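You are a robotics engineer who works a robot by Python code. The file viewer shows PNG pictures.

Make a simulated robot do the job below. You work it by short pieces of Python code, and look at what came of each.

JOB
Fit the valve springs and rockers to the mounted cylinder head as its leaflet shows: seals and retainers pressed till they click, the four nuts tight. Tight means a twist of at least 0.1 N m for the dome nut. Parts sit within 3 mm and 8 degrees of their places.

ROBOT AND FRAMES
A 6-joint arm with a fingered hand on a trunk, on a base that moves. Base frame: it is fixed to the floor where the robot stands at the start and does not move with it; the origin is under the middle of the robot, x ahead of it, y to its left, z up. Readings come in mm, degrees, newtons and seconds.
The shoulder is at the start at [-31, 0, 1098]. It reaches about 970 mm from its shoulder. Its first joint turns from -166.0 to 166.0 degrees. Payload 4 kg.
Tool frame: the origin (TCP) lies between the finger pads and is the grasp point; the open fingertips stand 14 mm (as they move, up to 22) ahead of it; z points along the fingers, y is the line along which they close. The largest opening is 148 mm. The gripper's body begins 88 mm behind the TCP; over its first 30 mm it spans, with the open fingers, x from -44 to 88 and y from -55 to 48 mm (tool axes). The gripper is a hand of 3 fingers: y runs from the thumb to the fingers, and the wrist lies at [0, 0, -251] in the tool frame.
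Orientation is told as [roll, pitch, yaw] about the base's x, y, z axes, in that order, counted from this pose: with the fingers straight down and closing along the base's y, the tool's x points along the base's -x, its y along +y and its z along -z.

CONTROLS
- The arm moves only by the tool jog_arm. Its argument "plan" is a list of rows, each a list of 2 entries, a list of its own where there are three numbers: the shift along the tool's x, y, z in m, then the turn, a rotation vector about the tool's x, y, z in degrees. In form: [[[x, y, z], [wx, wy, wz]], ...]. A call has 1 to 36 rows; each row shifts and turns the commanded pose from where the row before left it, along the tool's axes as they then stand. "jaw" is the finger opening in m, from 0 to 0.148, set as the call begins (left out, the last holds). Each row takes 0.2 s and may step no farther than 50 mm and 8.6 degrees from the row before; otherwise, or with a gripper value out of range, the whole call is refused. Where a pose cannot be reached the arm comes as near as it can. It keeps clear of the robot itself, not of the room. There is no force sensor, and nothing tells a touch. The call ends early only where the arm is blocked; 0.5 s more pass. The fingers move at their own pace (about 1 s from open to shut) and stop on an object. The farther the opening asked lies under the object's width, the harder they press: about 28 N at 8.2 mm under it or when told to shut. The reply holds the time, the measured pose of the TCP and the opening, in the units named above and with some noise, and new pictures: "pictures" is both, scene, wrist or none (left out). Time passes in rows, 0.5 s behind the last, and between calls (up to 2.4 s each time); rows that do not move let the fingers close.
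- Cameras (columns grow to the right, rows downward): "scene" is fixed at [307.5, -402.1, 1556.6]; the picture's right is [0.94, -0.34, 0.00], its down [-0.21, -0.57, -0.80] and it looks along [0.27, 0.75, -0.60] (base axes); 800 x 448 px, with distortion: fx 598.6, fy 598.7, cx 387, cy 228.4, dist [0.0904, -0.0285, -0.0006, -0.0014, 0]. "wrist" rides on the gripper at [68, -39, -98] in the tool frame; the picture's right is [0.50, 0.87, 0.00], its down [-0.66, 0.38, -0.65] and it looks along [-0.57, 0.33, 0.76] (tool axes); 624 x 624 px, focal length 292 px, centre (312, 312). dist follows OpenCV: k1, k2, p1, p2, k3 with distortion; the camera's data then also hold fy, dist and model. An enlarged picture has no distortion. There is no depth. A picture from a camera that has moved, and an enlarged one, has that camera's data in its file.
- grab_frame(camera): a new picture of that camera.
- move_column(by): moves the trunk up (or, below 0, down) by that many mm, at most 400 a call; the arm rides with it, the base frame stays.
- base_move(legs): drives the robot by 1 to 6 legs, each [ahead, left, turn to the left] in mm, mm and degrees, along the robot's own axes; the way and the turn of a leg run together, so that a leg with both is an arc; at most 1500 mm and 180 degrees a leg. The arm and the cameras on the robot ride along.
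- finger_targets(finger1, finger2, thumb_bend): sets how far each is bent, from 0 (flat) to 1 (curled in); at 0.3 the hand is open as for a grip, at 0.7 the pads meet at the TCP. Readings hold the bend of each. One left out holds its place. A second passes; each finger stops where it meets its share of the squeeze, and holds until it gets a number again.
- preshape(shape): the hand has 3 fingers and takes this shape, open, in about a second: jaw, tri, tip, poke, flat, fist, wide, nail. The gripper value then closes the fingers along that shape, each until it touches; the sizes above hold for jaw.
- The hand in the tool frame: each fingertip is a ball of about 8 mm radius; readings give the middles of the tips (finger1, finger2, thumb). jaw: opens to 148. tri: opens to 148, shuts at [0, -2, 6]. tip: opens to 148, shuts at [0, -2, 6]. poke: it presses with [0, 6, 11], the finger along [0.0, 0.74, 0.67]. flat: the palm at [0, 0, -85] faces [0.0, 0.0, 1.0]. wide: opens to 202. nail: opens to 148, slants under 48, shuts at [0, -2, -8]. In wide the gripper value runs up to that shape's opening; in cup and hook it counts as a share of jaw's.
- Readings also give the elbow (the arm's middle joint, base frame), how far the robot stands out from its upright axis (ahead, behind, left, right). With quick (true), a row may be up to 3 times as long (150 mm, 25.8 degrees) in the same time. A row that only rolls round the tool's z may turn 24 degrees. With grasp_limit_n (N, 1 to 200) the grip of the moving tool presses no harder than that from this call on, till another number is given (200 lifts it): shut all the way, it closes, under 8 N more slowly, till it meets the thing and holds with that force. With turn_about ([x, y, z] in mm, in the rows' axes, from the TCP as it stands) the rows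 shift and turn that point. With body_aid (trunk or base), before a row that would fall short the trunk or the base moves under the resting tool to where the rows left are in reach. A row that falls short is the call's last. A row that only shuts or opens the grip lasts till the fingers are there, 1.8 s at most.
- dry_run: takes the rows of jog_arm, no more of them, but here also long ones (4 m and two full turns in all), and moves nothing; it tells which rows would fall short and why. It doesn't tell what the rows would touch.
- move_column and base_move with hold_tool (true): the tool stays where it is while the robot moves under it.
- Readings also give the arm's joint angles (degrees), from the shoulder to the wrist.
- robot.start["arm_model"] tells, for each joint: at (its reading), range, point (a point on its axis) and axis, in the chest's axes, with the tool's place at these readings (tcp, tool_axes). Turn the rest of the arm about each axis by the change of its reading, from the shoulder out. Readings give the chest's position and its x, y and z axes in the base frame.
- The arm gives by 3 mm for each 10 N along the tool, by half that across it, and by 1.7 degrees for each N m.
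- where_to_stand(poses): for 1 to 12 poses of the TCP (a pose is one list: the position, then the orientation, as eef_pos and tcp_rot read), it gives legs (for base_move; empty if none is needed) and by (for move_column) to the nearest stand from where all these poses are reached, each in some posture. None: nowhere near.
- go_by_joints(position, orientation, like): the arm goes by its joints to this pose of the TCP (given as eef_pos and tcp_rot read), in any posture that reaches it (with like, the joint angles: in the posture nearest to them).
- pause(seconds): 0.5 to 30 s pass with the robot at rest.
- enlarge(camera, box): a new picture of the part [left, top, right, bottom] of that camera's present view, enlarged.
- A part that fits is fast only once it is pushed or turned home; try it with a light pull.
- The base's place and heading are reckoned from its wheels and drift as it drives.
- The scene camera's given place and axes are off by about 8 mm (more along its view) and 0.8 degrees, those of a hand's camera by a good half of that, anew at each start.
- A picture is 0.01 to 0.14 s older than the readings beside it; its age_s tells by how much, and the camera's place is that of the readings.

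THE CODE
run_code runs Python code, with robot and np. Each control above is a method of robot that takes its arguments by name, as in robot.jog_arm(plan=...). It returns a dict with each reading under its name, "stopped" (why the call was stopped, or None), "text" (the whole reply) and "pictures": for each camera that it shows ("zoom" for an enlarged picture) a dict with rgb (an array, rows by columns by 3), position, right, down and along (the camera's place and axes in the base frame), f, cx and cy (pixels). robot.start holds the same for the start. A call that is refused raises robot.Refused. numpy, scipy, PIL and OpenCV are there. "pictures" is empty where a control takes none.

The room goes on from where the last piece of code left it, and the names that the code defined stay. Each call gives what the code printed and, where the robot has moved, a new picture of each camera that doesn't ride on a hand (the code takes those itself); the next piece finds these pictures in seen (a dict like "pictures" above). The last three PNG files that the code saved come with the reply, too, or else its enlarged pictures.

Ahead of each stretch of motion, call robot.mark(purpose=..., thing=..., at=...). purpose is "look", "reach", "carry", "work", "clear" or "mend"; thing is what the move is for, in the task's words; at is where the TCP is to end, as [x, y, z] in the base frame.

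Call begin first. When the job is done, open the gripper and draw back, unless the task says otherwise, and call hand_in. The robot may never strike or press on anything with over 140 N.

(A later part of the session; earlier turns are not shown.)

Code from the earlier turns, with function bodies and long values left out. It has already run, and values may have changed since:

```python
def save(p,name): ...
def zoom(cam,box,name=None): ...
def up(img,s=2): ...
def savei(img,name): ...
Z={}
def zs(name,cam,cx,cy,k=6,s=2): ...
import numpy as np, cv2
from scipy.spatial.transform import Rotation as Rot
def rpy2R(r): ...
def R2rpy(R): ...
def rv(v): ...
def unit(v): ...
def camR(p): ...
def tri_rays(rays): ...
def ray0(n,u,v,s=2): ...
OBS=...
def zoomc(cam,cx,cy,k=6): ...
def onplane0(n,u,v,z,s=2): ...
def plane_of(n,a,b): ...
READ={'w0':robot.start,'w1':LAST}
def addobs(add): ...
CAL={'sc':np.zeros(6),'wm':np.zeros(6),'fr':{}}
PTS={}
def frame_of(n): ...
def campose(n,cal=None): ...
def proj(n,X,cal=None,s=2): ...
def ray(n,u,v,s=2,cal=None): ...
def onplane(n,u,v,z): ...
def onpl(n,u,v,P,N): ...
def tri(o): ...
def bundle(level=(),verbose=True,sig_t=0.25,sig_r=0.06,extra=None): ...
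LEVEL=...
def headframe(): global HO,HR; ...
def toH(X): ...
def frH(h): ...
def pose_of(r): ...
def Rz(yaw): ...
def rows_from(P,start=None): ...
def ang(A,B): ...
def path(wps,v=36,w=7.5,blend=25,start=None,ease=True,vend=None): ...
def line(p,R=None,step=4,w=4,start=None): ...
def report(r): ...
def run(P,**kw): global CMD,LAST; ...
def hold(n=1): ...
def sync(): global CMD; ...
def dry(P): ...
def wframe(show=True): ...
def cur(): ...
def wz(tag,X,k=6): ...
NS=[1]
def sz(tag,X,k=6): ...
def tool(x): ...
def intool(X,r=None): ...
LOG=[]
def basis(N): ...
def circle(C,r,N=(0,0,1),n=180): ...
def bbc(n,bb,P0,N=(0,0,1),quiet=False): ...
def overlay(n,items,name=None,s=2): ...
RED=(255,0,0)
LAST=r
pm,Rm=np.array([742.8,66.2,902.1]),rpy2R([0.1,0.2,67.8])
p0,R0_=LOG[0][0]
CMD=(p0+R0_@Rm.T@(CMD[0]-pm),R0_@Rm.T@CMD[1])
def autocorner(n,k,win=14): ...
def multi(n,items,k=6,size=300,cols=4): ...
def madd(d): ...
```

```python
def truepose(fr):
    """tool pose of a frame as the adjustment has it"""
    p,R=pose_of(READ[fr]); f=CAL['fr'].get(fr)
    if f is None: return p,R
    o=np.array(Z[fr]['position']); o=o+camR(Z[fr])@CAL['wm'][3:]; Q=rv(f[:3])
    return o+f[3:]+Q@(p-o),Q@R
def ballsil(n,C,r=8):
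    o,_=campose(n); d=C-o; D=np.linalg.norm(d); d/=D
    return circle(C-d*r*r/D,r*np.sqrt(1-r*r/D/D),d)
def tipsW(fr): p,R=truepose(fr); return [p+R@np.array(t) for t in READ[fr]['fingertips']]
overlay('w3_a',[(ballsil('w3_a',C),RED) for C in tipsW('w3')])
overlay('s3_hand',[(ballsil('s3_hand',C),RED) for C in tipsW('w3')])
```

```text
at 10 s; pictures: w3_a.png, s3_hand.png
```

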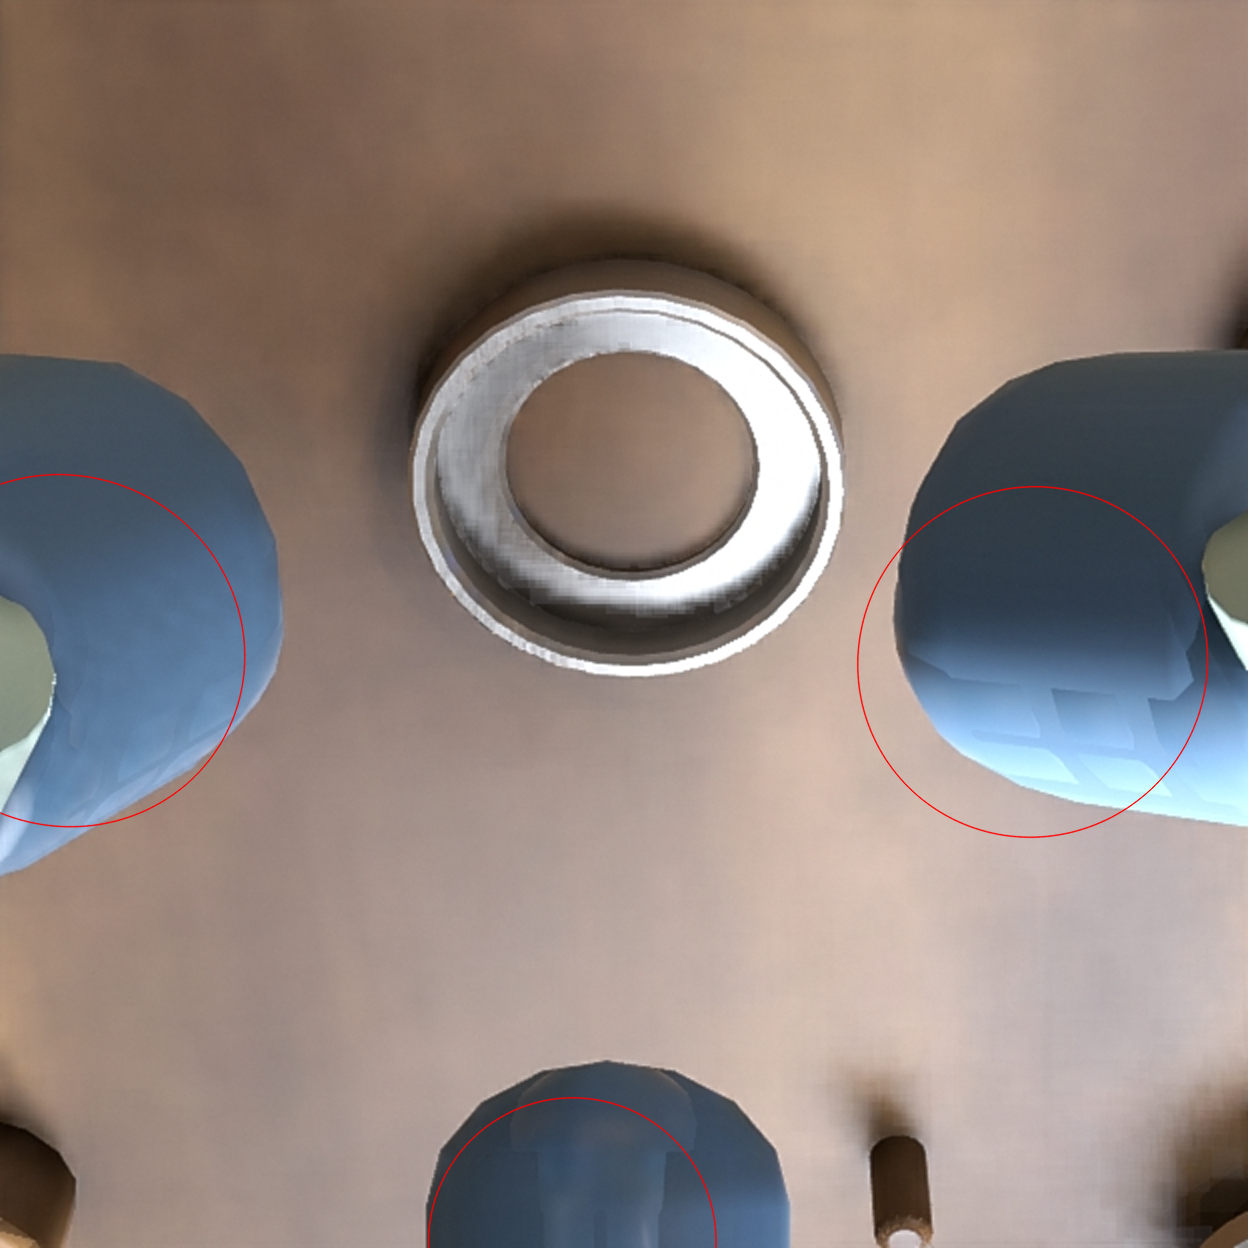

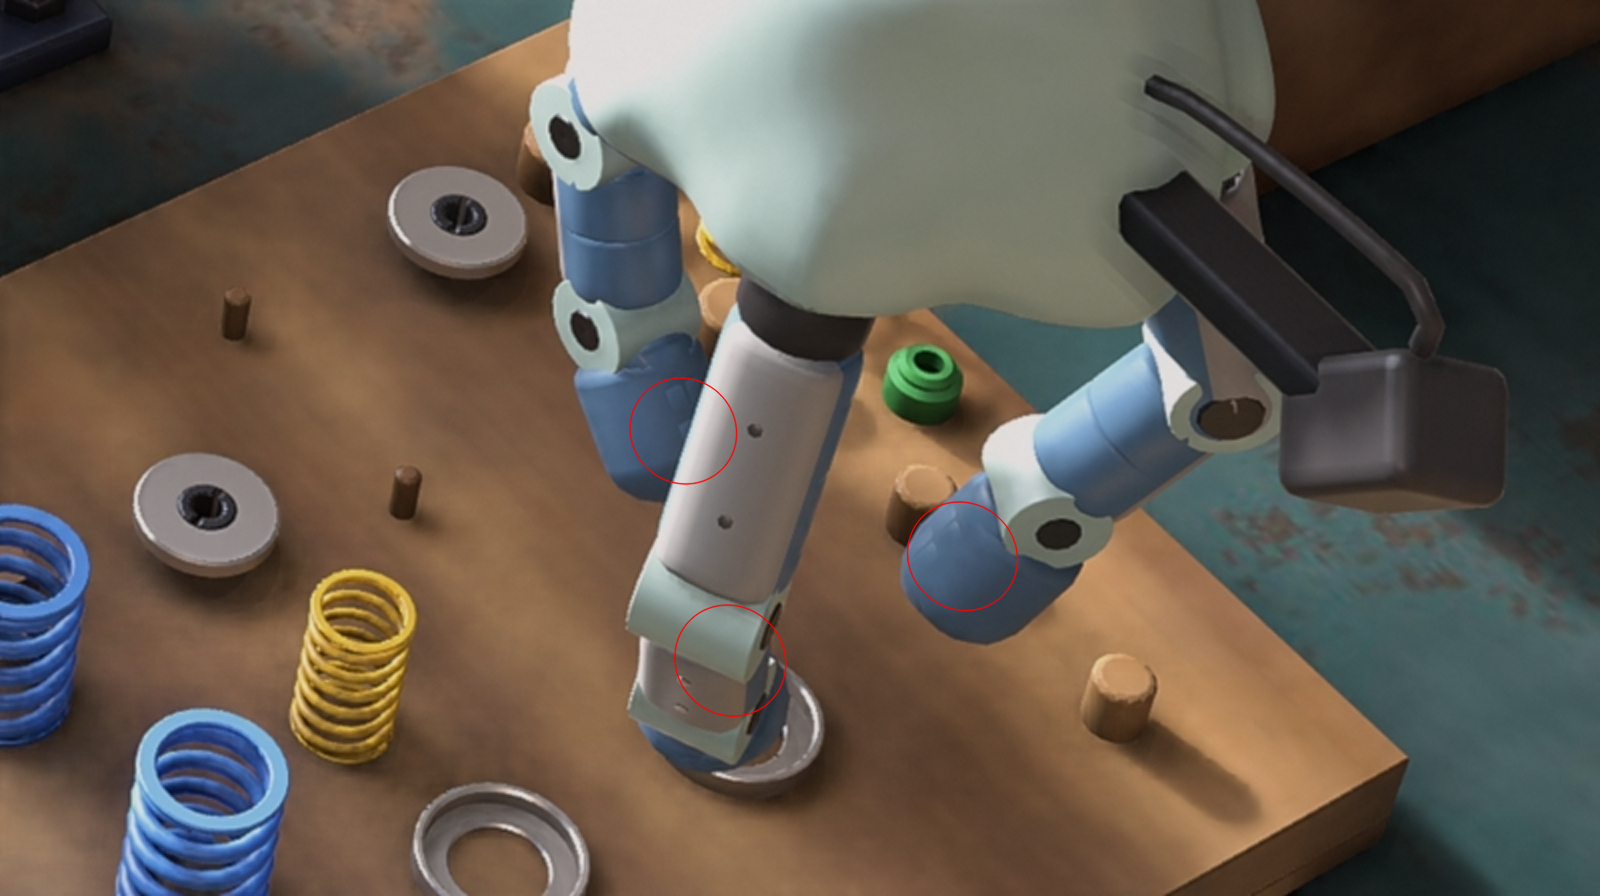

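```python
def toolray(n,u,v,cal):
    """ray in the tool frame"""
    c2={'sc':cal['sc'],'wm':cal['wm'],'fr':{}}; o,d=ray(n,u,v,cal=c2); p,R=pose_of(READ[frame_of(n)])
    return (o-p)@R,d@R
TANG=[('w3_a',(283,622),2,8.1),('w3_a',(895,622),0,8.1),('w3_a',(608,1061),1,8.2),('w3_a',(427,1230),1,10.0),('w3_a',(790,1230),1,10.0),
      ('w2_b',(602,225),2,8.1),('w2_c',(20,165),0,8.1),('w0_t3',(635,185),1,8.1),('w0_t3',(430,400),1,10.),('w0_t3',(829,400),1,10.)]
def extra(cal,P):
    r=[]
    for n,uv,i,rad in TANG:
        o,d=toolray(n,*uv,cal); C=np.array(READ[frame_of(n)]['fingertips'][i]); r.append((np.linalg.norm(np.cross(C-o,d))-rad)/0.3)
    return np.array(r)
print(extra(CAL,None)*.3)
bundle(LEVEL,False,sig_t=0.7,sig_r=0.12,extra=extra); headframe(); print(extra(CAL,None)*.3)
for k in ['seatB','seatA','b1NR','stemR']: print(k,PTS[k])
for nm,o in {'thumb dip':{'w3':(428,537),'s3_hand':(1058,535)},'thumb pip':{'w3':(220,587),'s3_hand':(1231,418)},'f1 pip':{'w3':(908,591),'s3_hand':(772,628)},'f1 dip':{'w3':(771,509),'s3_hand':(757,714)}}.items():
    X,e=tri(o); p,R=truepose('w3'); print(nm,(X-p)@R,e)
print(truepose('w3')[0])
```

```text
[ 1.78 -1.53  2.05 -1.89  2.15  0.07  0.69  1.67  0.1   0.95]
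cost 88.8 n 167
sc [ 0.23  0.71 -1.06  6.87 -8.    7.69] [0.11 0.18 0.14 2.6  2.09 1.95]
wm [ 0.08  0.6  -0.27  5.75  0.45  0.55] [0.08 0.14 0.16 0.43 0.35 1.07]
w0 [ 0.03  0.04  0.12  1.39 -0.44  0.07]
w1 [-0.04  0.02  0.08 -0.23  0.69 -0.46]
w2 [ 0.02 -0.04 -0.02 -0.66 -0.79  0.18]
w3 [0.02 0.04 0.   0.89 0.12 0.09]
head [624.8  332.4  982.43] 8.88086271370329
[ 0.33 -0.33  0.18 -0.67  0.88 -1.67  1.92  0.14  1.27  0.2 ]
seatB [744.9   73.97 823.56]
seatA [697.19  62.51 823.5 ]
b1NR [636.7   -4.16 819.29]
stemR [633.23 277.33 952.7 ]
thumb dip [  7.99 -34.86 -11.78] [0.03, 0.03]
thumb pip [  9.   -54.05 -39.82] [0.06, 0.06]
f1 pip [ 51.28  19.32 -39.5 ] [0.07, 0.07]
f1 dip [40.59 14.19 -7.88] [0.03, 0.03]
[746.72  72.45 866.02]
at 10 s; pictures: none, as the robot has not moved
```

```python
TANG=[t for t in TANG if not t[0].startswith('w2')]
bundle(LEVEL,False,sig_t=0.7,sig_r=0.12,extra=extra); headframe(); print(extra(CAL,None)*.3)
pt,_=truepose('w3'); ZB=PTS['b1NR'][2]; print(pt,ZB,PTS['seatB'])
goal=np.array([PTS['seatB'][0],PTS['seatB'][1],ZB+13.7])
c=CMD[0]+goal-pt
robot.mark(purpose='reach',thing='spring seat',at=goal.tolist())
P=line(c+[0,0,8],Rz(66),step=9); P+=line(c,Rz(66),step=3,start=P[-1])
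r=run(P); print(r['fingertips'])
wframe(False); wz('a',tool([0,0,8]),4); sz('hand',tool([0,0,5]),6)
```

```text
cost 68.3 n 165
sc [ 0.22  0.51 -1.22  9.45 -9.38  7.61] [0.11 0.18 0.13 2.57 2.05 1.91]
wm [ 0.09  0.79 -0.47  4.91  0.54  0.83] [0.08 0.14 0.16 0.41 0.34 1.  ]
w0 [ 0.02  0.03  0.1   1.97 -1.51  0.08]
w1 [-0.06  0.01  0.07 -0.24  0.54 -0.45]
w2 [ 0.03 -0.05 -0.03 -0.66 -0.7   0.16]
w3 [ 0.02  0.04 -0.    0.86  0.21  0.07]
head [624.01 332.26 982.27] 9.135929254198127
[-0.1   0.19  0.08 -0.37  0.56  0.13  1.3   0.14]
[746.69  72.55 866.01] 819.1348738823391 [745.26  74.39 823.39]
t 11.8 pos [743.   74.  833.9] rot [-0.2, 0.2, 66.1] grip 36.0 | meas-cmd (tool) [ 0.12  2.46 -1.65] [ 0.2  0.2 -0.1] stopped None
[[22.5, 13.2, 5.6], [-21.5, 13.4, 5.9], [0.0, -25.2, 6.0]]
frame w4
s4_hand
at 12 s; pictures: scene, w4_a.png, s4_hand.png
```

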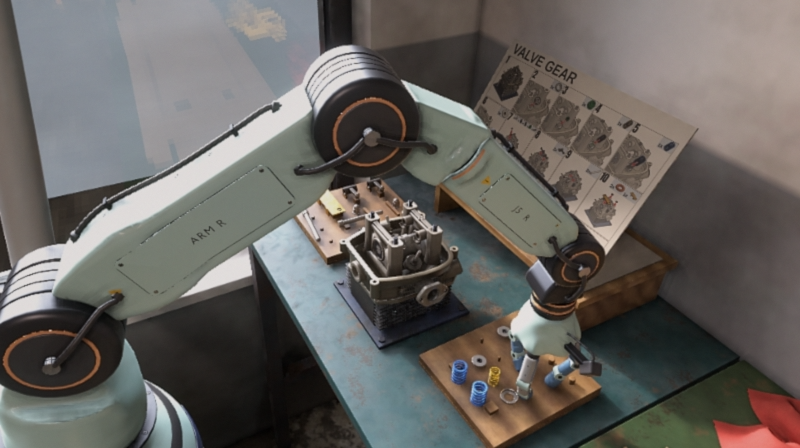

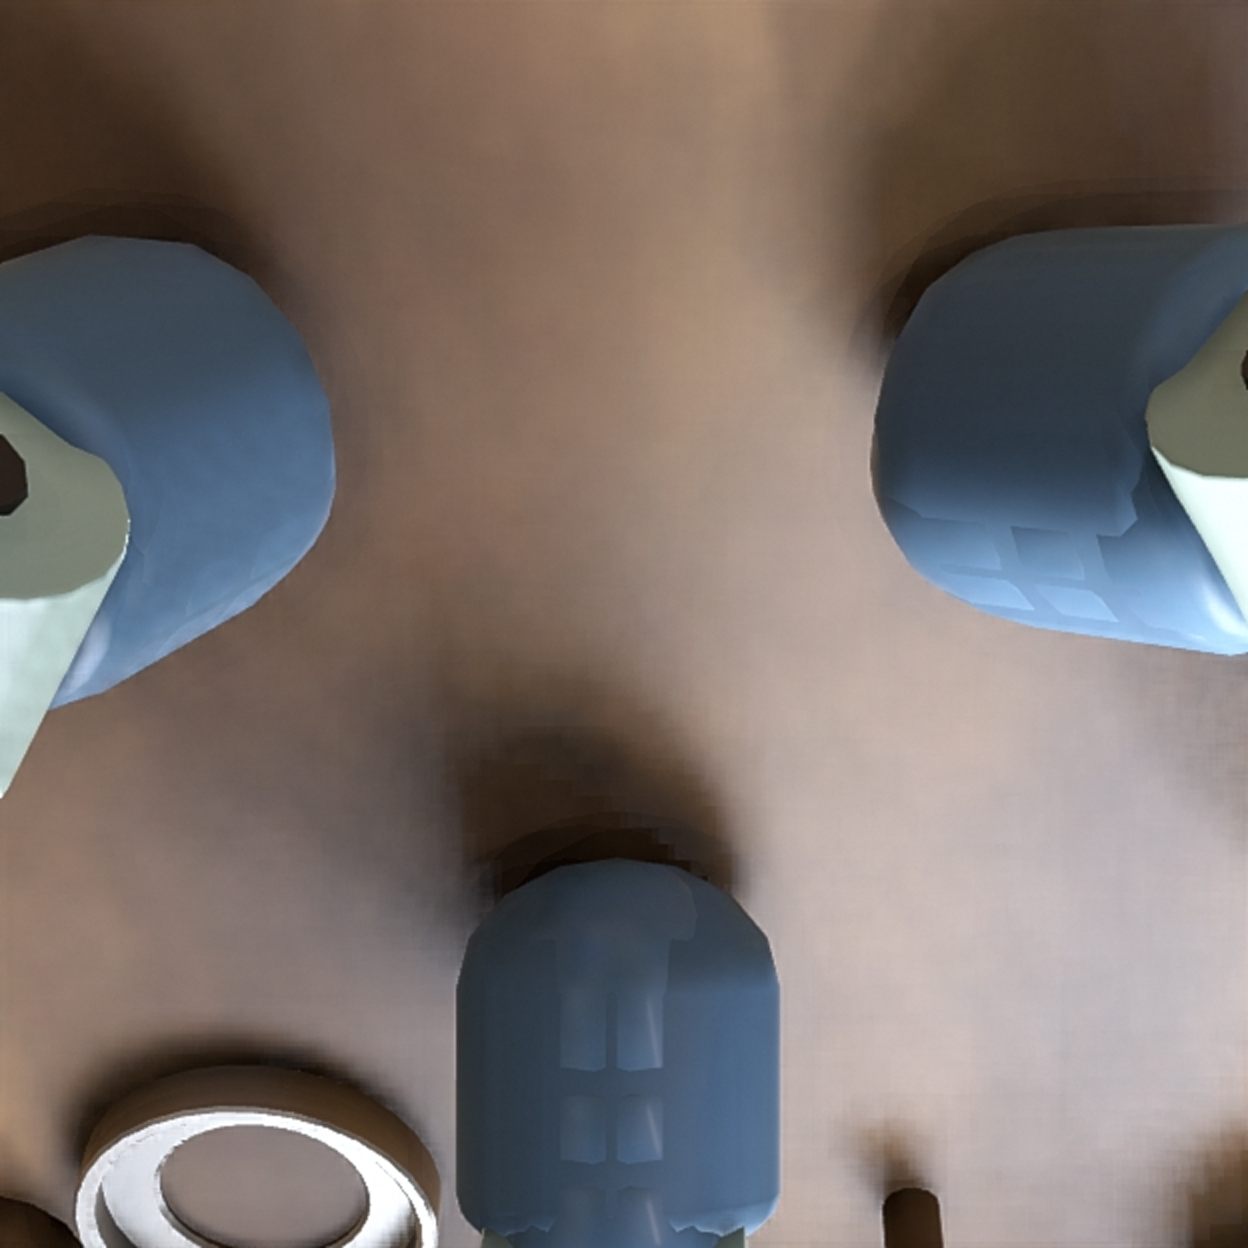

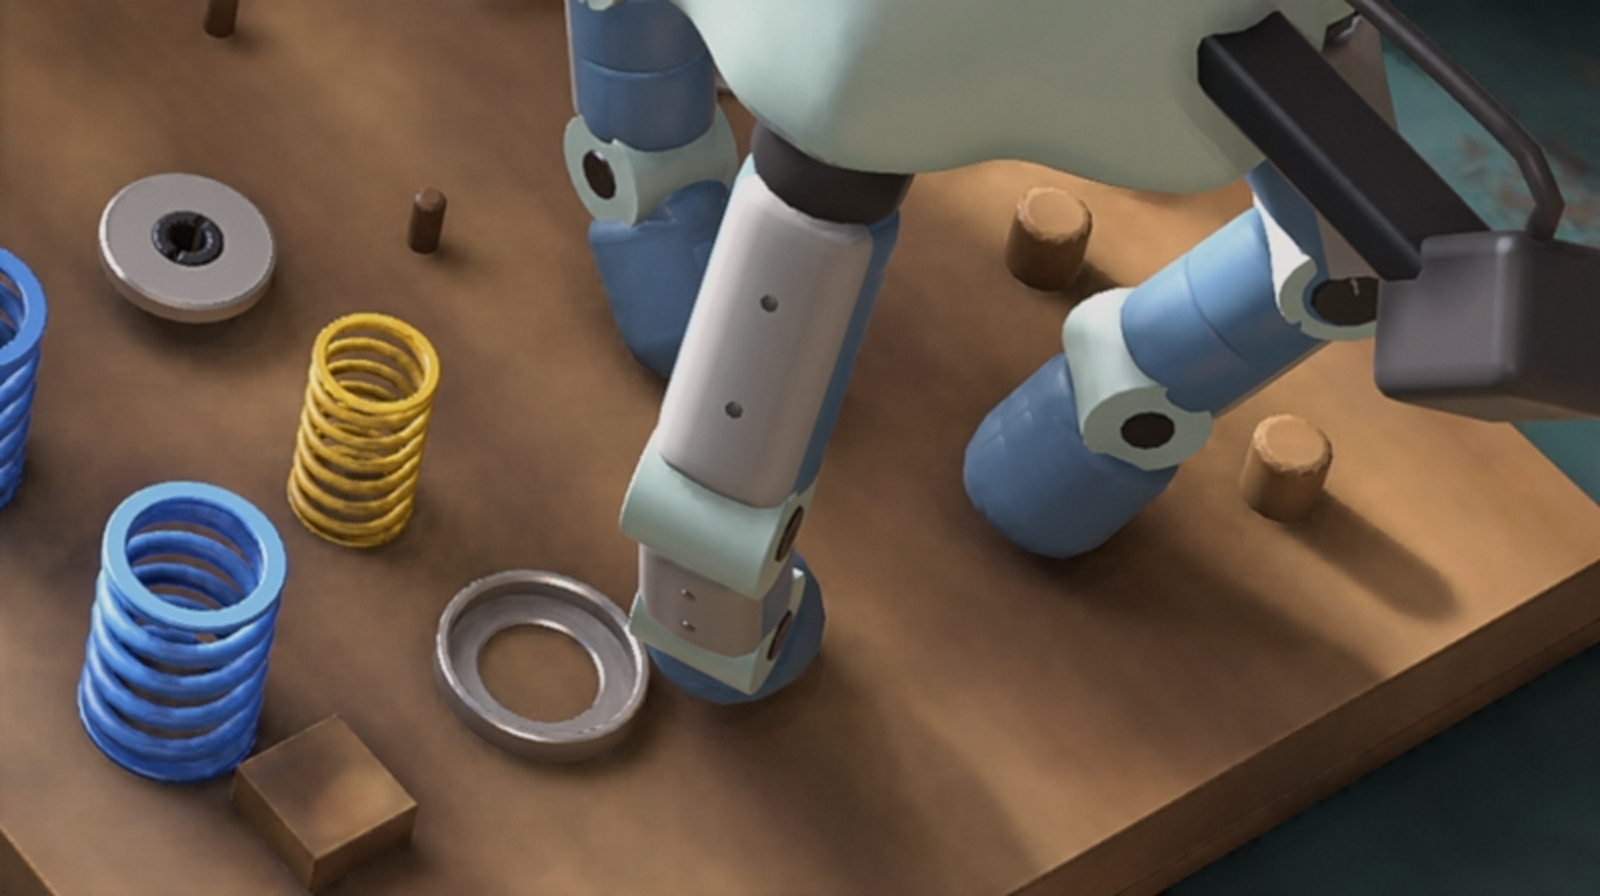

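```python
print(LAST['text'])
overlay('w4',[(PTS[k],RED) for k in ['seatA','seatB','retA','retB','sealA','sealB','yelA','yelB','blueA','blueB','peg1','peg2','peg3','peg4','b1NR','b1FR','b1FL']])
```

```text
time_s: 11.8
eef_pos: [743.0, 74.0, 833.9]
tcp_rot: [-0.2, 0.2, 66.1]
grip_width: 36.0
shape: jaw
bend: [0.61, 0.6, 0.6]
fingertips: [[22.5, 13.2, 5.6], [-21.5, 13.4, 5.9], [0.0, -25.2, 6.0]]
joint angles: [5.9, 42.3, 0.0, 84.1, 1.0, 44.7, -162.4]
elbow: [474.9, 102.7, 1304.0]
joints allow a turn about the tool's z of: [330.0, -10.0]
trunk travel left (down, up): [-250.0, 67.0]
robot x, y, heading: [194.4, 128.7, 0.2]
stands out: [617.0, 293.0, 344.0, 260.0]
chest position: [131.4, 132.1, 1102.1]
chest axes: [[0.9881, 0.0039, -0.1536], [-0.0039, 1.0, 0.0], [0.1536, 0.0006, 0.9881]]
at 12 s; pictures: w4.png
```

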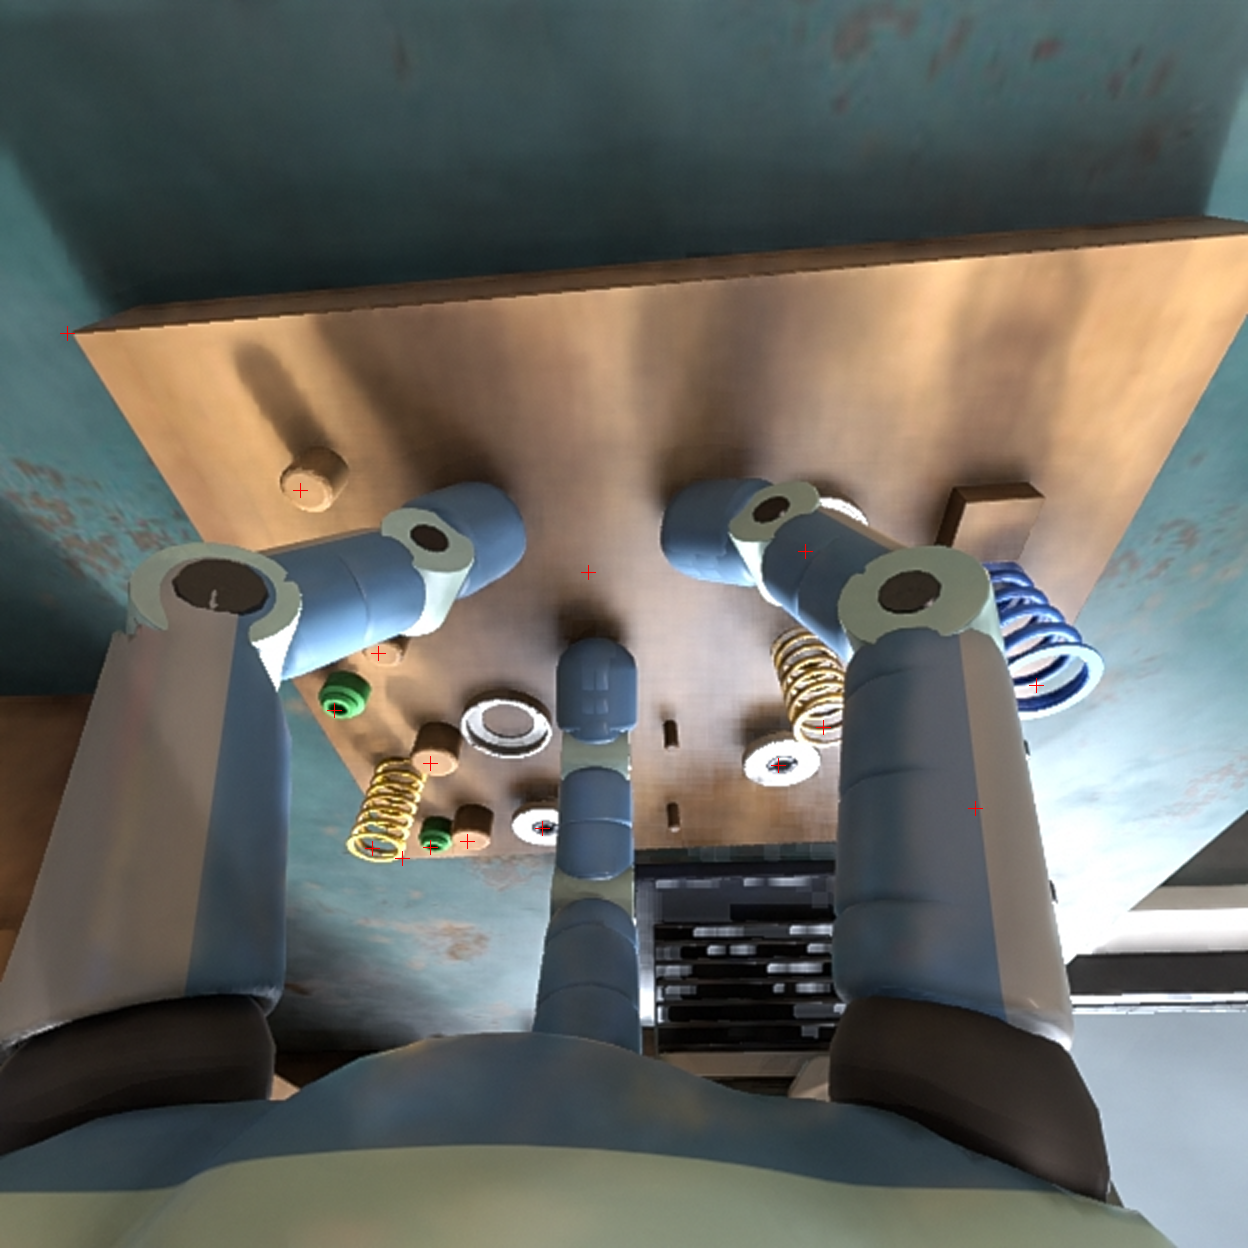

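```python
multi('wrist',[(k,PTS[k]) for k in ['b1FR','retA','sealA','sealB','retB','peg1','peg4','peg3']])
X=onplane('w4',506,726,PTS['seatB'][2]); print(X); wz('s',X,6)
```

```text
[764.49 131.41 823.39]
at 12 s; pictures: multi.png, w4_s.png
```

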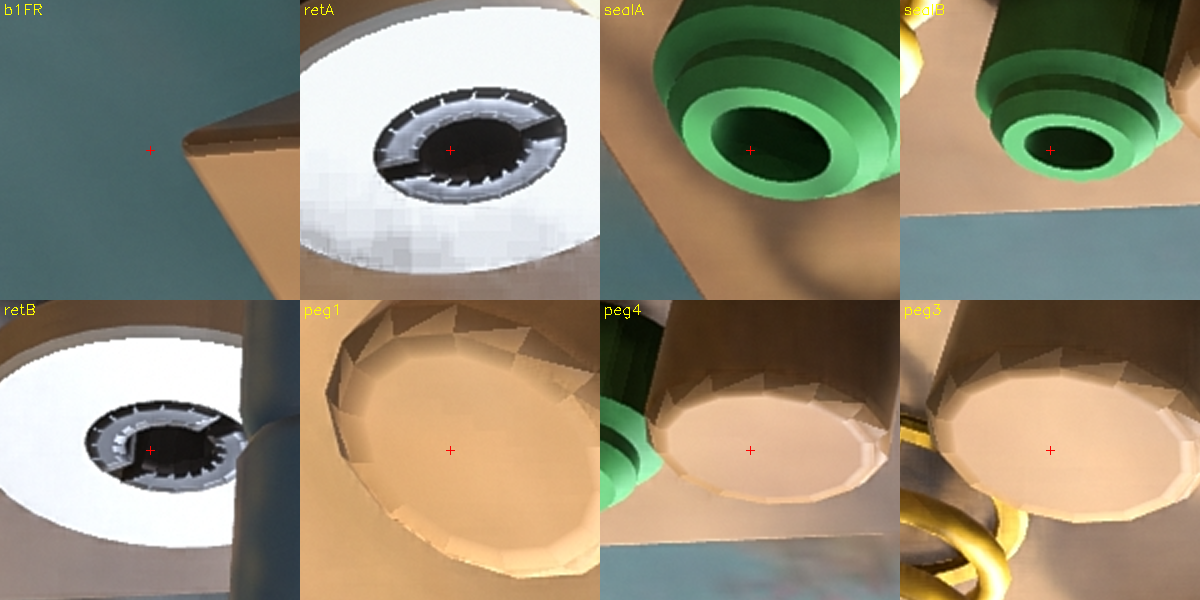

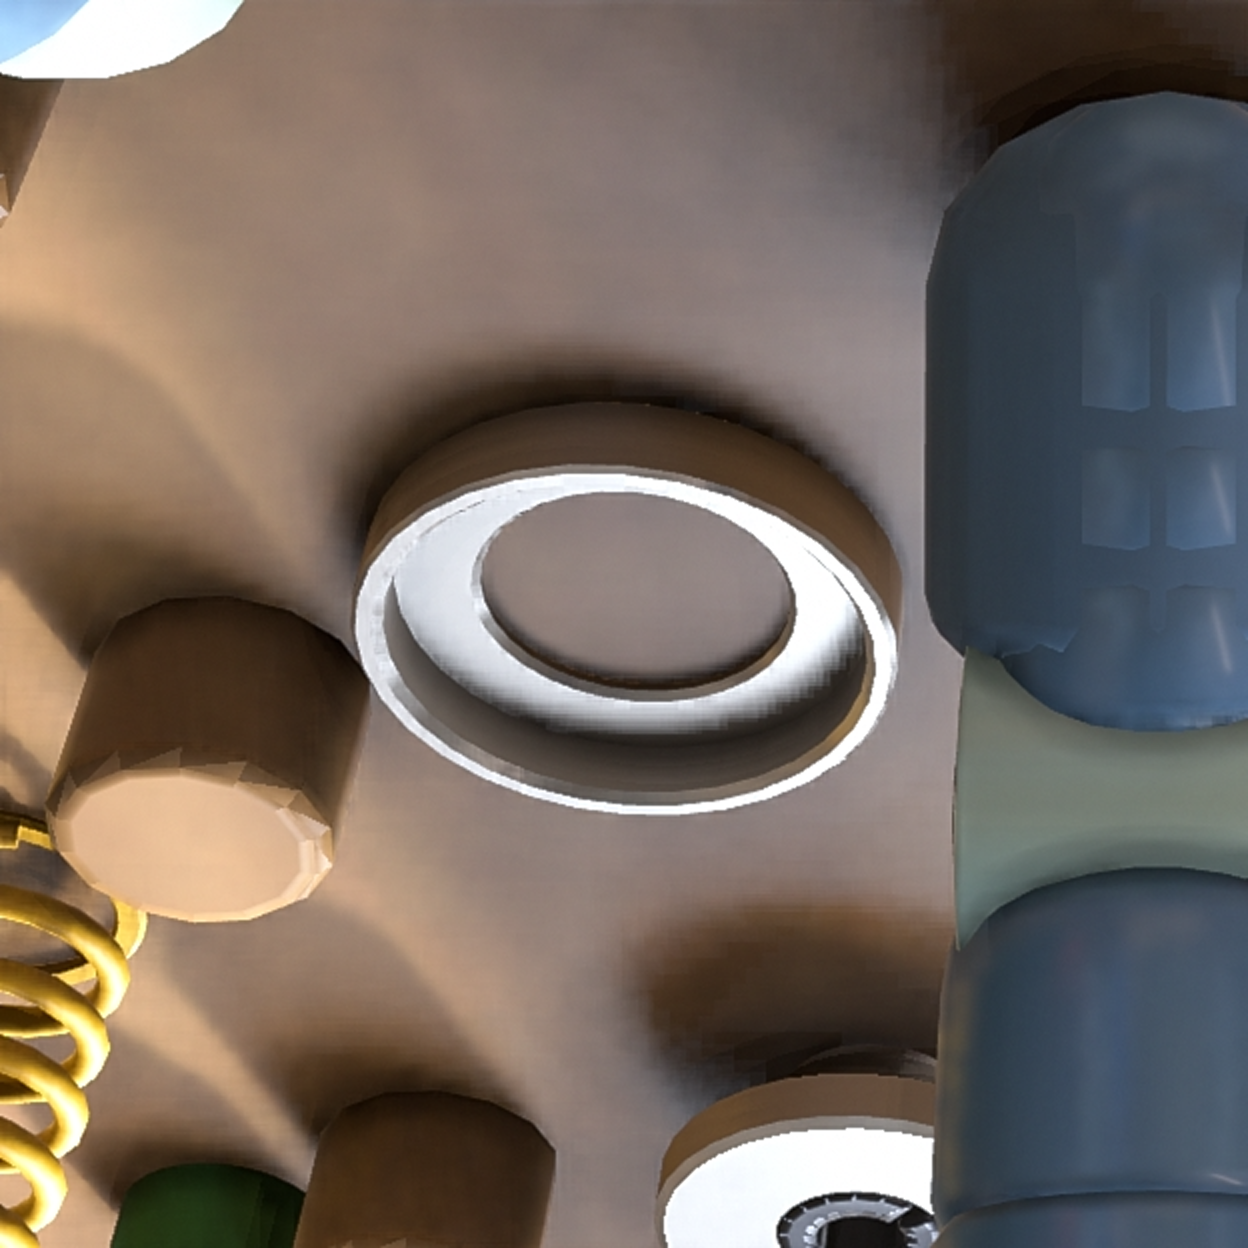

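```python
madd({'b1FR':(184,148),'retA':(470,145),'sealA':(771,143),'sealB':(1068,148),'retB':(167,446),'peg1':(483,453),'peg4':(768,448),'peg3':(1067,448)})
OBS['seatB0']=OBS.pop('seatB'); LEVEL=[[('seatB0' if k=='seatB' else k) for k in g] for g in LEVEL]
def BA(v=False): bundle(LEVEL,v,sig_t=0.7,sig_r=0.12,extra=extra); headframe()
BA(); ZB=PTS['b1NR'][2]
bbc('w4_s',(355,896,466,814),PTS['seatB0']); PTS['seatB']=bbc.C.copy()
print('true tcp',truepose('w4')[0],'board',ZB)
def pin(fr,uv,f):
    o,d=toolray(fr,*uv,CAL); az=np.radians([30,150,270][f]); rad=np.array([np.cos(az),np.sin(az),0]); lat=np.array([np.sin(az),-np.cos(az),0])*(1 if f==0 else -1)
    X=o+d*(9.8-o@lat)/(d@lat); return np.array([X@rad,X[2]])
for fr,l in {'w0':[(132,415),(76,574),(1017,420),(1053,580)],'w2':[(346,504),(126,575),(811,516),(1016,582)],'w3':[(428,537),(220,587),(771,509),(908,591)]}.items():
    print(fr,'thumb dip,pip',pin(fr,l[0],2),pin(fr,l[1],2),'f1',pin(fr,l[2],0),pin(fr,l[3],0))
print('small pegs',onplane('w1_board',694,753,ZB+8),onplane('w1_board',895,815,ZB+8))
print('blocks',[onplane('w1_board',*uv,ZB+7) for uv in [(428,274),(516,300),(494,380),(413,352),(962,460),(934,529)]])
```

```text
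cost 73.4 n 181
sc [ 0.2   0.51 -1.21  9.33 -9.15  7.85] [0.11 0.18 0.13 2.53 2.   1.87]
wm [ 0.1   0.79 -0.47  4.9   0.55  0.7 ] [0.07 0.14 0.16 0.41 0.32 0.99]
w0 [ 0.02  0.03  0.1   1.88 -1.48  0.07]
w1 [-0.07  0.02  0.06 -0.33  0.54 -0.49]
w2 [ 0.02 -0.06 -0.04 -1.06 -0.7   0.15]
w3 [ 0.01  0.01 -0.01  0.4   0.21  0.08]
w4 [0.03 0.06 0.02 0.79 0.   0.07]
head [623.73 332.02 982.32] 9.13051939329096
w4_s centre [764.97 133.33 823.53] dia 26.12 res [-0.8  0.9  1.3 -1.4]
true tcp [743.65  74.06 834.02] board 819.2465450788811
w0 thumb dip,pip [ 76.64 -20.21] [ 65.81 -48.96] f1 [ 75.61 -17.  ] [ 64.61 -47.79]
w2 thumb dip,pip [ 50.55 -17.06] [ 64.35 -45.29] f1 [ 45.19 -14.76] [ 62.03 -43.73]
w3 thumb dip,pip [ 35.16 -14.92] [ 53.97 -41.13] f1 [ 41.78 -10.25] [ 53.4  -40.12]
small pegs [717.56 130.22 827.25] [708.82 173.35 827.25]
blocks [array([655.92,  42.54, 826.25]), array([651.96,  58.35, 826.25]), array([667.69,  61.3 , 826.25]), array([670.61,  46.11, 826.25]), array([635.82, 144.72, 826.25]), array([650.54, 147.42, 826.25])]
at 12 s; pictures: none, as the robot has not moved
```

```python
hand=r'''
def fingerpts(op):
    """centre lines of the fingers (tool frame) with their radii, for the jaw shape"""
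    r=op/2+8; P=[];RR=[]
    for f,az in enumerate([30,150,270]):
        e=np.array([np.cos(np.radians(az)),np.sin(np.radians(az)),0]); z=np.array([0,0,1.])
        s=np.interp(r,[8,26,82],[16,9.5,-6]) if f==2 else np.interp(r,[8,26,82],[19,16,-6])
        J=[e*r+z*6,e*(r+s)+z*(6-np.sqrt(22.3**2-s*s)),e*np.interp(r,[8,26,82],[46,54,65])+z*np.interp(r,[8,26,82],[-38,-40.5,-48]),e*36+z*-95]
        for a,b,r0,r1 in zip(J[:-1],J[1:],[8,9.5,10.5],[9.5,10.5,11]):
            t=np.linspace(0,1,12)[:,None]; P.append(a+(b-a)*t); RR.append(r0+(r1-r0)*t[:,0])
    return np.vstack(P),np.concatenate(RR)
def d_cyl(P,C,r,h,N=(0,0,1)):
    N=unit(N); q=P-np.asarray(C); a=q@N; rad=np.linalg.norm(q-np.outer(a,N),axis=1)
    dx=rad-r; dz=np.abs(a-h/2)-h/2
    return np.minimum(np.maximum(dx,dz),0)+np.hypot(np.maximum(dx,0),np.maximum(dz,0))
def d_box(P,C,half,R=np.eye(3),rr=0):
    q=np.abs((P-np.asarray(C))@R)-np.asarray(half)
    return np.linalg.norm(np.maximum(q,0),axis=1)+np.minimum(q.max(1),0)-rr
def clear(p,R,op,obst,skip=()):
    Q,RR=fingerpts(op); Q=p+Q@R.T; best=(99,None)
    for k,f in obst.items():
        if k in skip: continue
        d=(f(Q)-RR); i=d.argmin()
        if d[i]<best[0]: best=(round(float(d[i]),1),k+':f%d.%d'%(i//36,i%36//12))
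    return best
'''
open('hand.py','w').write(hand); exec(hand)
PTS['peg5']=np.array([717.6,130.2,827.3]);PTS['peg6']=np.array([708.8,173.4,827.3])
RAD={'seatA':13.2,'seatB':13.2,'blueA':11.2,'blueB':11.2,'yelA':8,'yelB':8,'retA':11.5,'retB':11.5,'sealA':6.2,'sealB':6.2,'peg1':5,'peg2':5,'peg3':7,'peg4':7,'peg5':2,'peg6':2}
def board1():
    o={k:(lambda P,k=k:d_cyl(P,[PTS[k][0],PTS[k][1],ZB],RAD[k],PTS[k][2]-ZB)) for k in RAD if k not in GONE}
    Rb=rv([0,0,11])
    o['blk1']=lambda P:d_box(P,[661.6,52,ZB+3.5],[8,8,3.5],Rb); o['blk2']=lambda P:d_box(P,[644.7,138.3,ZB+3.5],[8,8,3.5],Rb)
    return o
GONE=set()
def yawscan(k,op,z,yaws=range(-180,70,10)):
    o=board1(); print(k,[(y,)+clear(np.array([PTS[k][0],PTS[k][1],z]),Rz(y),op,o,[k]) for y in yaws])
yawscan('seatB',33,ZB+14,range(20,75,5)); yawscan('seatA',33,ZB+14,range(20,75,5))
```

```text
seatB [(20, -9.7, 'yelB:f1.1'), (25, -6.2, 'yelB:f1.1'), (30, -2.5, 'yelB:f1.1'), (35, 0.7, 'peg3:f1.0'), (40, 2.6, 'peg3:f1.0'), (45, 3.5, 'peg2:f2.0'), (50, 3.8, 'retB:f1.0'), (55, 1.7, 'retB:f1.0'), (60, -0.1, 'retB:f1.0'), (65, -1.4, 'retB:f1.0'), (70, -2.2, 'retB:f1.0')]
seatA [(20, -13.9, 'blueA:f0.1'), (25, -12.6, 'blueA:f0.1'), (30, -9.9, 'blueA:f0.1'), (35, -6.3, 'blueA:f0.1'), (40, -4.3, 'blk1:f0.0'), (45, -4.2, 'blk1:f0.0'), (50, -4.0, 'blk1:f0.0'), (55, -4.4, 'yelA:f1.0'), (60, -7.3, 'yelA:f1.0'), (65, -10.2, 'yelA:f1.0'), (70, -13.1, 'yelA:f1.0')]
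at 12 s; pictures: none, as the robot has not moved
```

```python
def chk(P,op,obst,skip=(),off=0):
    Q=[CMD]+list(P); w=(99,)
    for i,(a,b) in enumerate(zip(Q[:-1],Q[1:])):
        for q in line(b[0],b[1],step=3,w=3,start=a):
            c=clear(q[0]+off,q[1],op,obst,skip)
            if c[0]<w[0]: w=c+(i,)
    print('rows',len(P),'least clearance',w); return w[0]
OFF=np.array([-1.5,1.,0.5])
S=PTS['seatB']; g=np.array([S[0],S[1],ZB+14+8])
P=path([(CMD[0]+[0,0,24],Rz(64)),(g-OFF+[0,0,16],Rz(48)),(g-OFF,Rz(48))],v=16,blend=9)
if chk(P,35,board1(),off=OFF)>1:
    robot.mark(purpose='mend',thing='spring seat',at=g.tolist())
    r=run(P); print(r['fingertips'])
    wframe(False); multi('wrist',[(k,PTS[k]) for k in ['sealA','sealB','retA','retB','peg1','peg2','peg4','peg3']]); wz('a',S,4)
```

```text
rows 8 least clearance (5.3, 'seatA:f0.0', 0)
t 13.8 pos [764.9 134.  839.7] rot [0.0, 0.0, 48.2] grip 35.6 | meas-cmd (tool) [-0.19  2.29  1.05] [ 0.   0.  -0.2] stopped None
[[22.5, 13.2, 5.6], [-23.0, 12.8, 5.3], [-0.5, -25.8, 6.6]]
frame w5
at 14 s; pictures: scene, multi.png, w5_a.png
```

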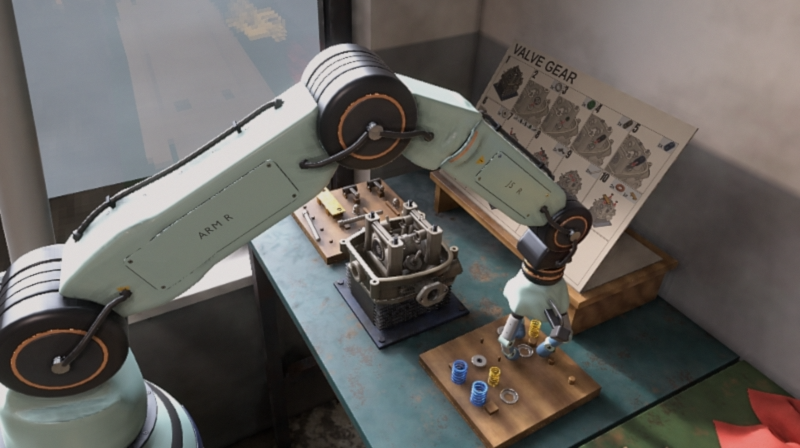

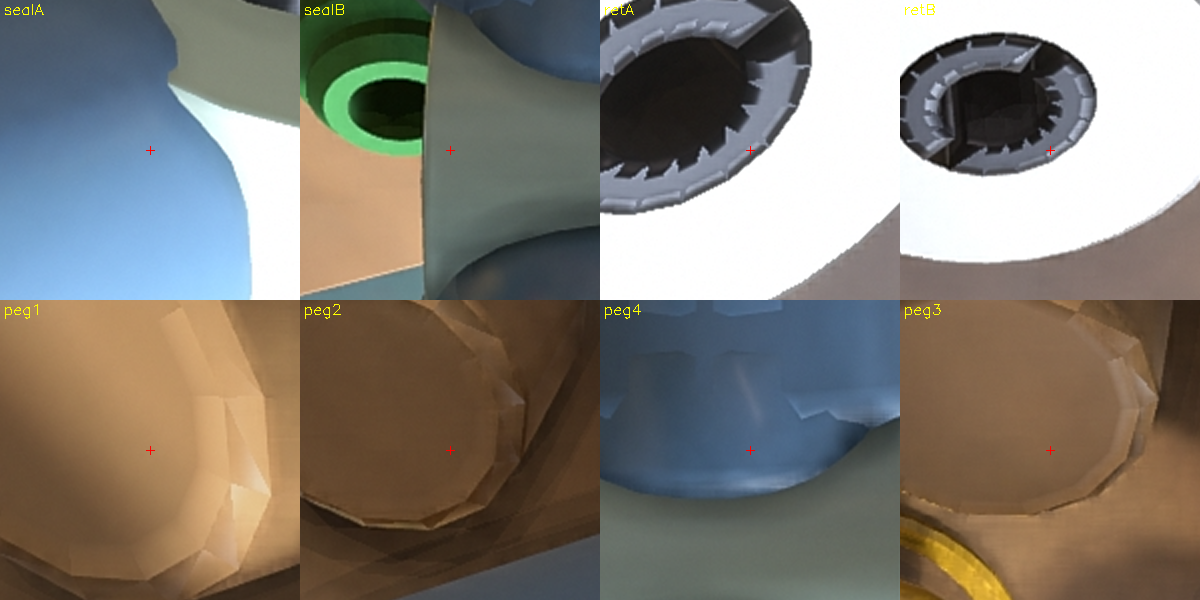

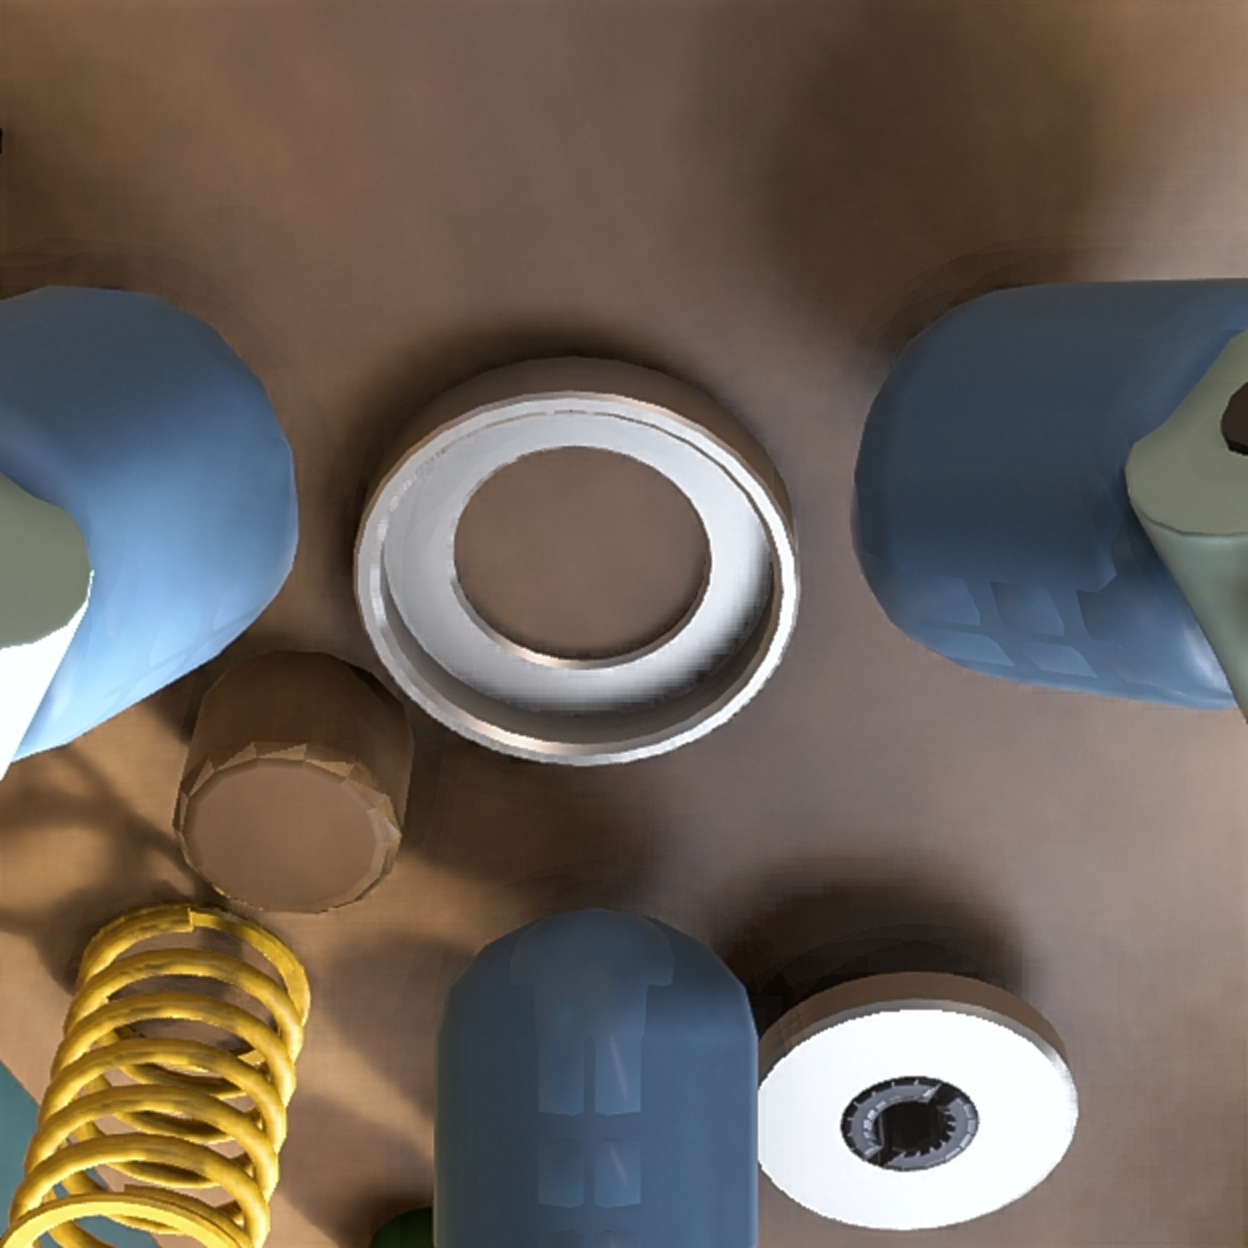

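```python
for f in ['w0','w1','w2','w3','w4','w5']:
    p,R=pose_of(READ[f]); print(f,(np.array(Z[f]['position'])-p)@R,np.degrees(Rot.from_matrix(R.T@camR(Z[f])).as_rotvec()),Z[f]['age_s'],READ[f]['joint angles'],READ[f]['chest position'],READ[f]['robot x, y, heading'])
print(Z['w5_a']['position'],Z['w5']['position'])
madd({'retB':(998,104)}); addobs({'w5_a':{'peg3':(288,833),'seatB':bbc('w5_a',(356,799,393,766),PTS['seatB'])},'w4_s':{'seatB':bbc('w4_s',(355,896,466,814),PTS['seatB0'])}})
multi('wrist',[(k,PTS[k]) for k in ['sealB','retA','peg1','peg2','b1FR','yelB','seatA','peg6']],k=4)
```

```text
w0 [ 67.67 -40.15 -98.63] [-37.   -21.42  57.42] 0.038 [12.9, -10.2, 0.0, 99.7, 2.0, 81.9, -103.0] [-60.3, -1.0, 1102.6] [-0.8, 0.4, 0.1]
w1 [ 67.84 -40.34 -98.62] [-36.84 -21.35  57.52] 0.027 [12.9, -10.2, 0.0, 99.7, 2.0, 81.9, -103.0] [132.4, 132.7, 1102.8] [194.1, 128.5, 0.2]
w2 [ 68.22 -41.79 -97.74] [-37.   -21.33  57.43] 0.013 [6.9, 36.1, 0.0, 83.3, 1.1, 51.9, -164.9] [132.2, 132.7, 1102.8] [194.4, 128.7, 0.2]
w3 [ 69.17 -39.03 -97.16] [-36.99 -21.55  57.29] 0.024 [6.3, 39.5, 0.0, 83.7, 1.7, 48.0, -165.3] [132.3, 132.7, 1102.8] [194.4, 128.7, 0.2]
w4 [ 68.48 -40.6  -98.92] [-37.06 -21.36  57.29] 0.045 [5.9, 42.3, 0.0, 84.1, 1.0, 44.7, -162.4] [131.4, 132.1, 1102.1] [194.4, 128.7, 0.2]
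w5 [ 68.7  -41.84 -97.7 ] [-36.76 -21.37  57.38] 0.017 [0.0, 43.9, 0.0, 79.3, -0.2, 47.9, -137.8] [131.9, 132.1, 1102.1] [194.4, 128.7, 0.2]
[750.3  54.9 937.4] [750.3  54.9 937.4]
w5_a centre [767.13 130.53 823.53] dia 25.80 res [-0.6  0.6  0.7 -0.8]
w4_s centre [764.97 133.33 823.53] dia 26.12 res [-0.8  0.9  1.3 -1.4]
at 14 s; pictures: multi.png
```

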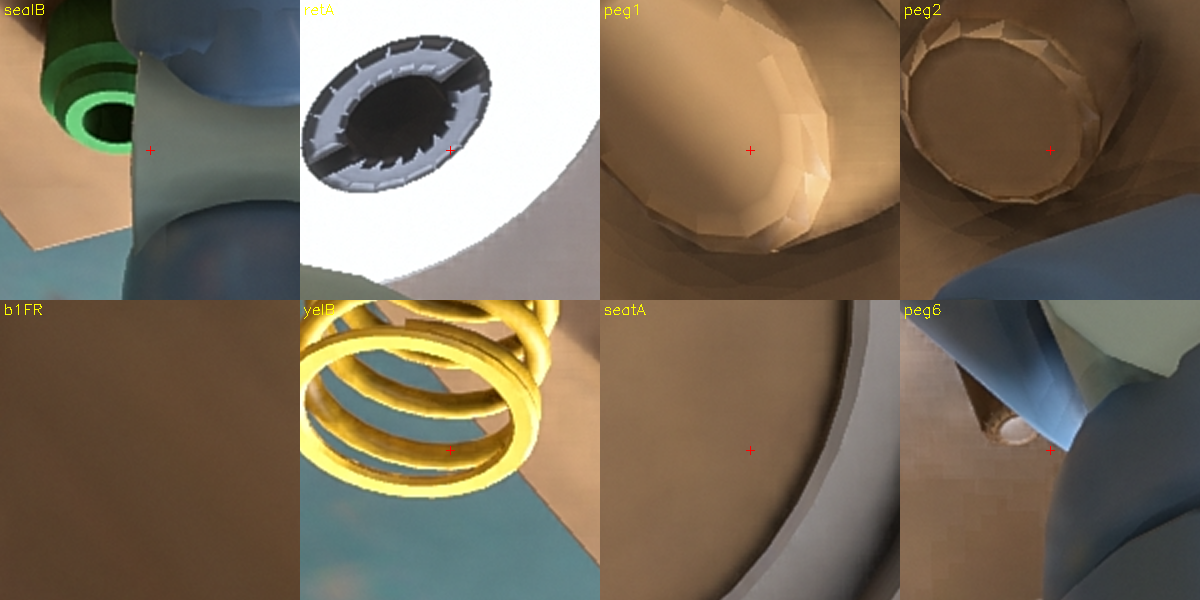

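```python
def shift(a,b):
    g=lambda p: cv2.cvtColor(np.asarray(p['rgb']).astype(np.uint8),cv2.COLOR_RGB2GRAY).astype(np.float32)
    A,B=g(a),g(b); t=A[150:420,170:410]; m=cv2.matchTemplate(B,t,cv2.TM_CCOEFF_NORMED); _,v,_,l=cv2.minMaxLoc(m); return l[0]-170,l[1]-150,round(v,3)
p=Z['w5_a']; k=p['f']/292.2; cxx=312-(p['cx']-312)/k; cyy=312-(p['cy']-312)/k
for i in range(3):
    q=zoomc('wrist',cxx,cyy,4); print(q['position'],q['along'].round(4).tolist(),q['age_s'],shift(p,q))
print(p['position'],p['along'].tolist())
q=robot.grab_frame(camera='wrist')['pictures']['wrist']; print(q['position'],q['age_s'])
```

```text
[750.3  54.9 937.4] [0.1352, 0.6375, -0.7585] 0.017 (0, 0, 1.0)
[750.3  54.9 937.4] [0.1352, 0.6375, -0.7585] 0.017 (0, 0, 1.0)
[750.3  54.9 937.4] [0.1352, 0.6375, -0.7585] 0.017 (0, 0, 1.0)
[750.3  54.9 937.4] [0.1352, 0.6375, -0.7585]
[750.3  54.9 937.4] 0.017
at 14 s; pictures: 108_zoom.png, 109_zoom.png, 110_zoom.png
```

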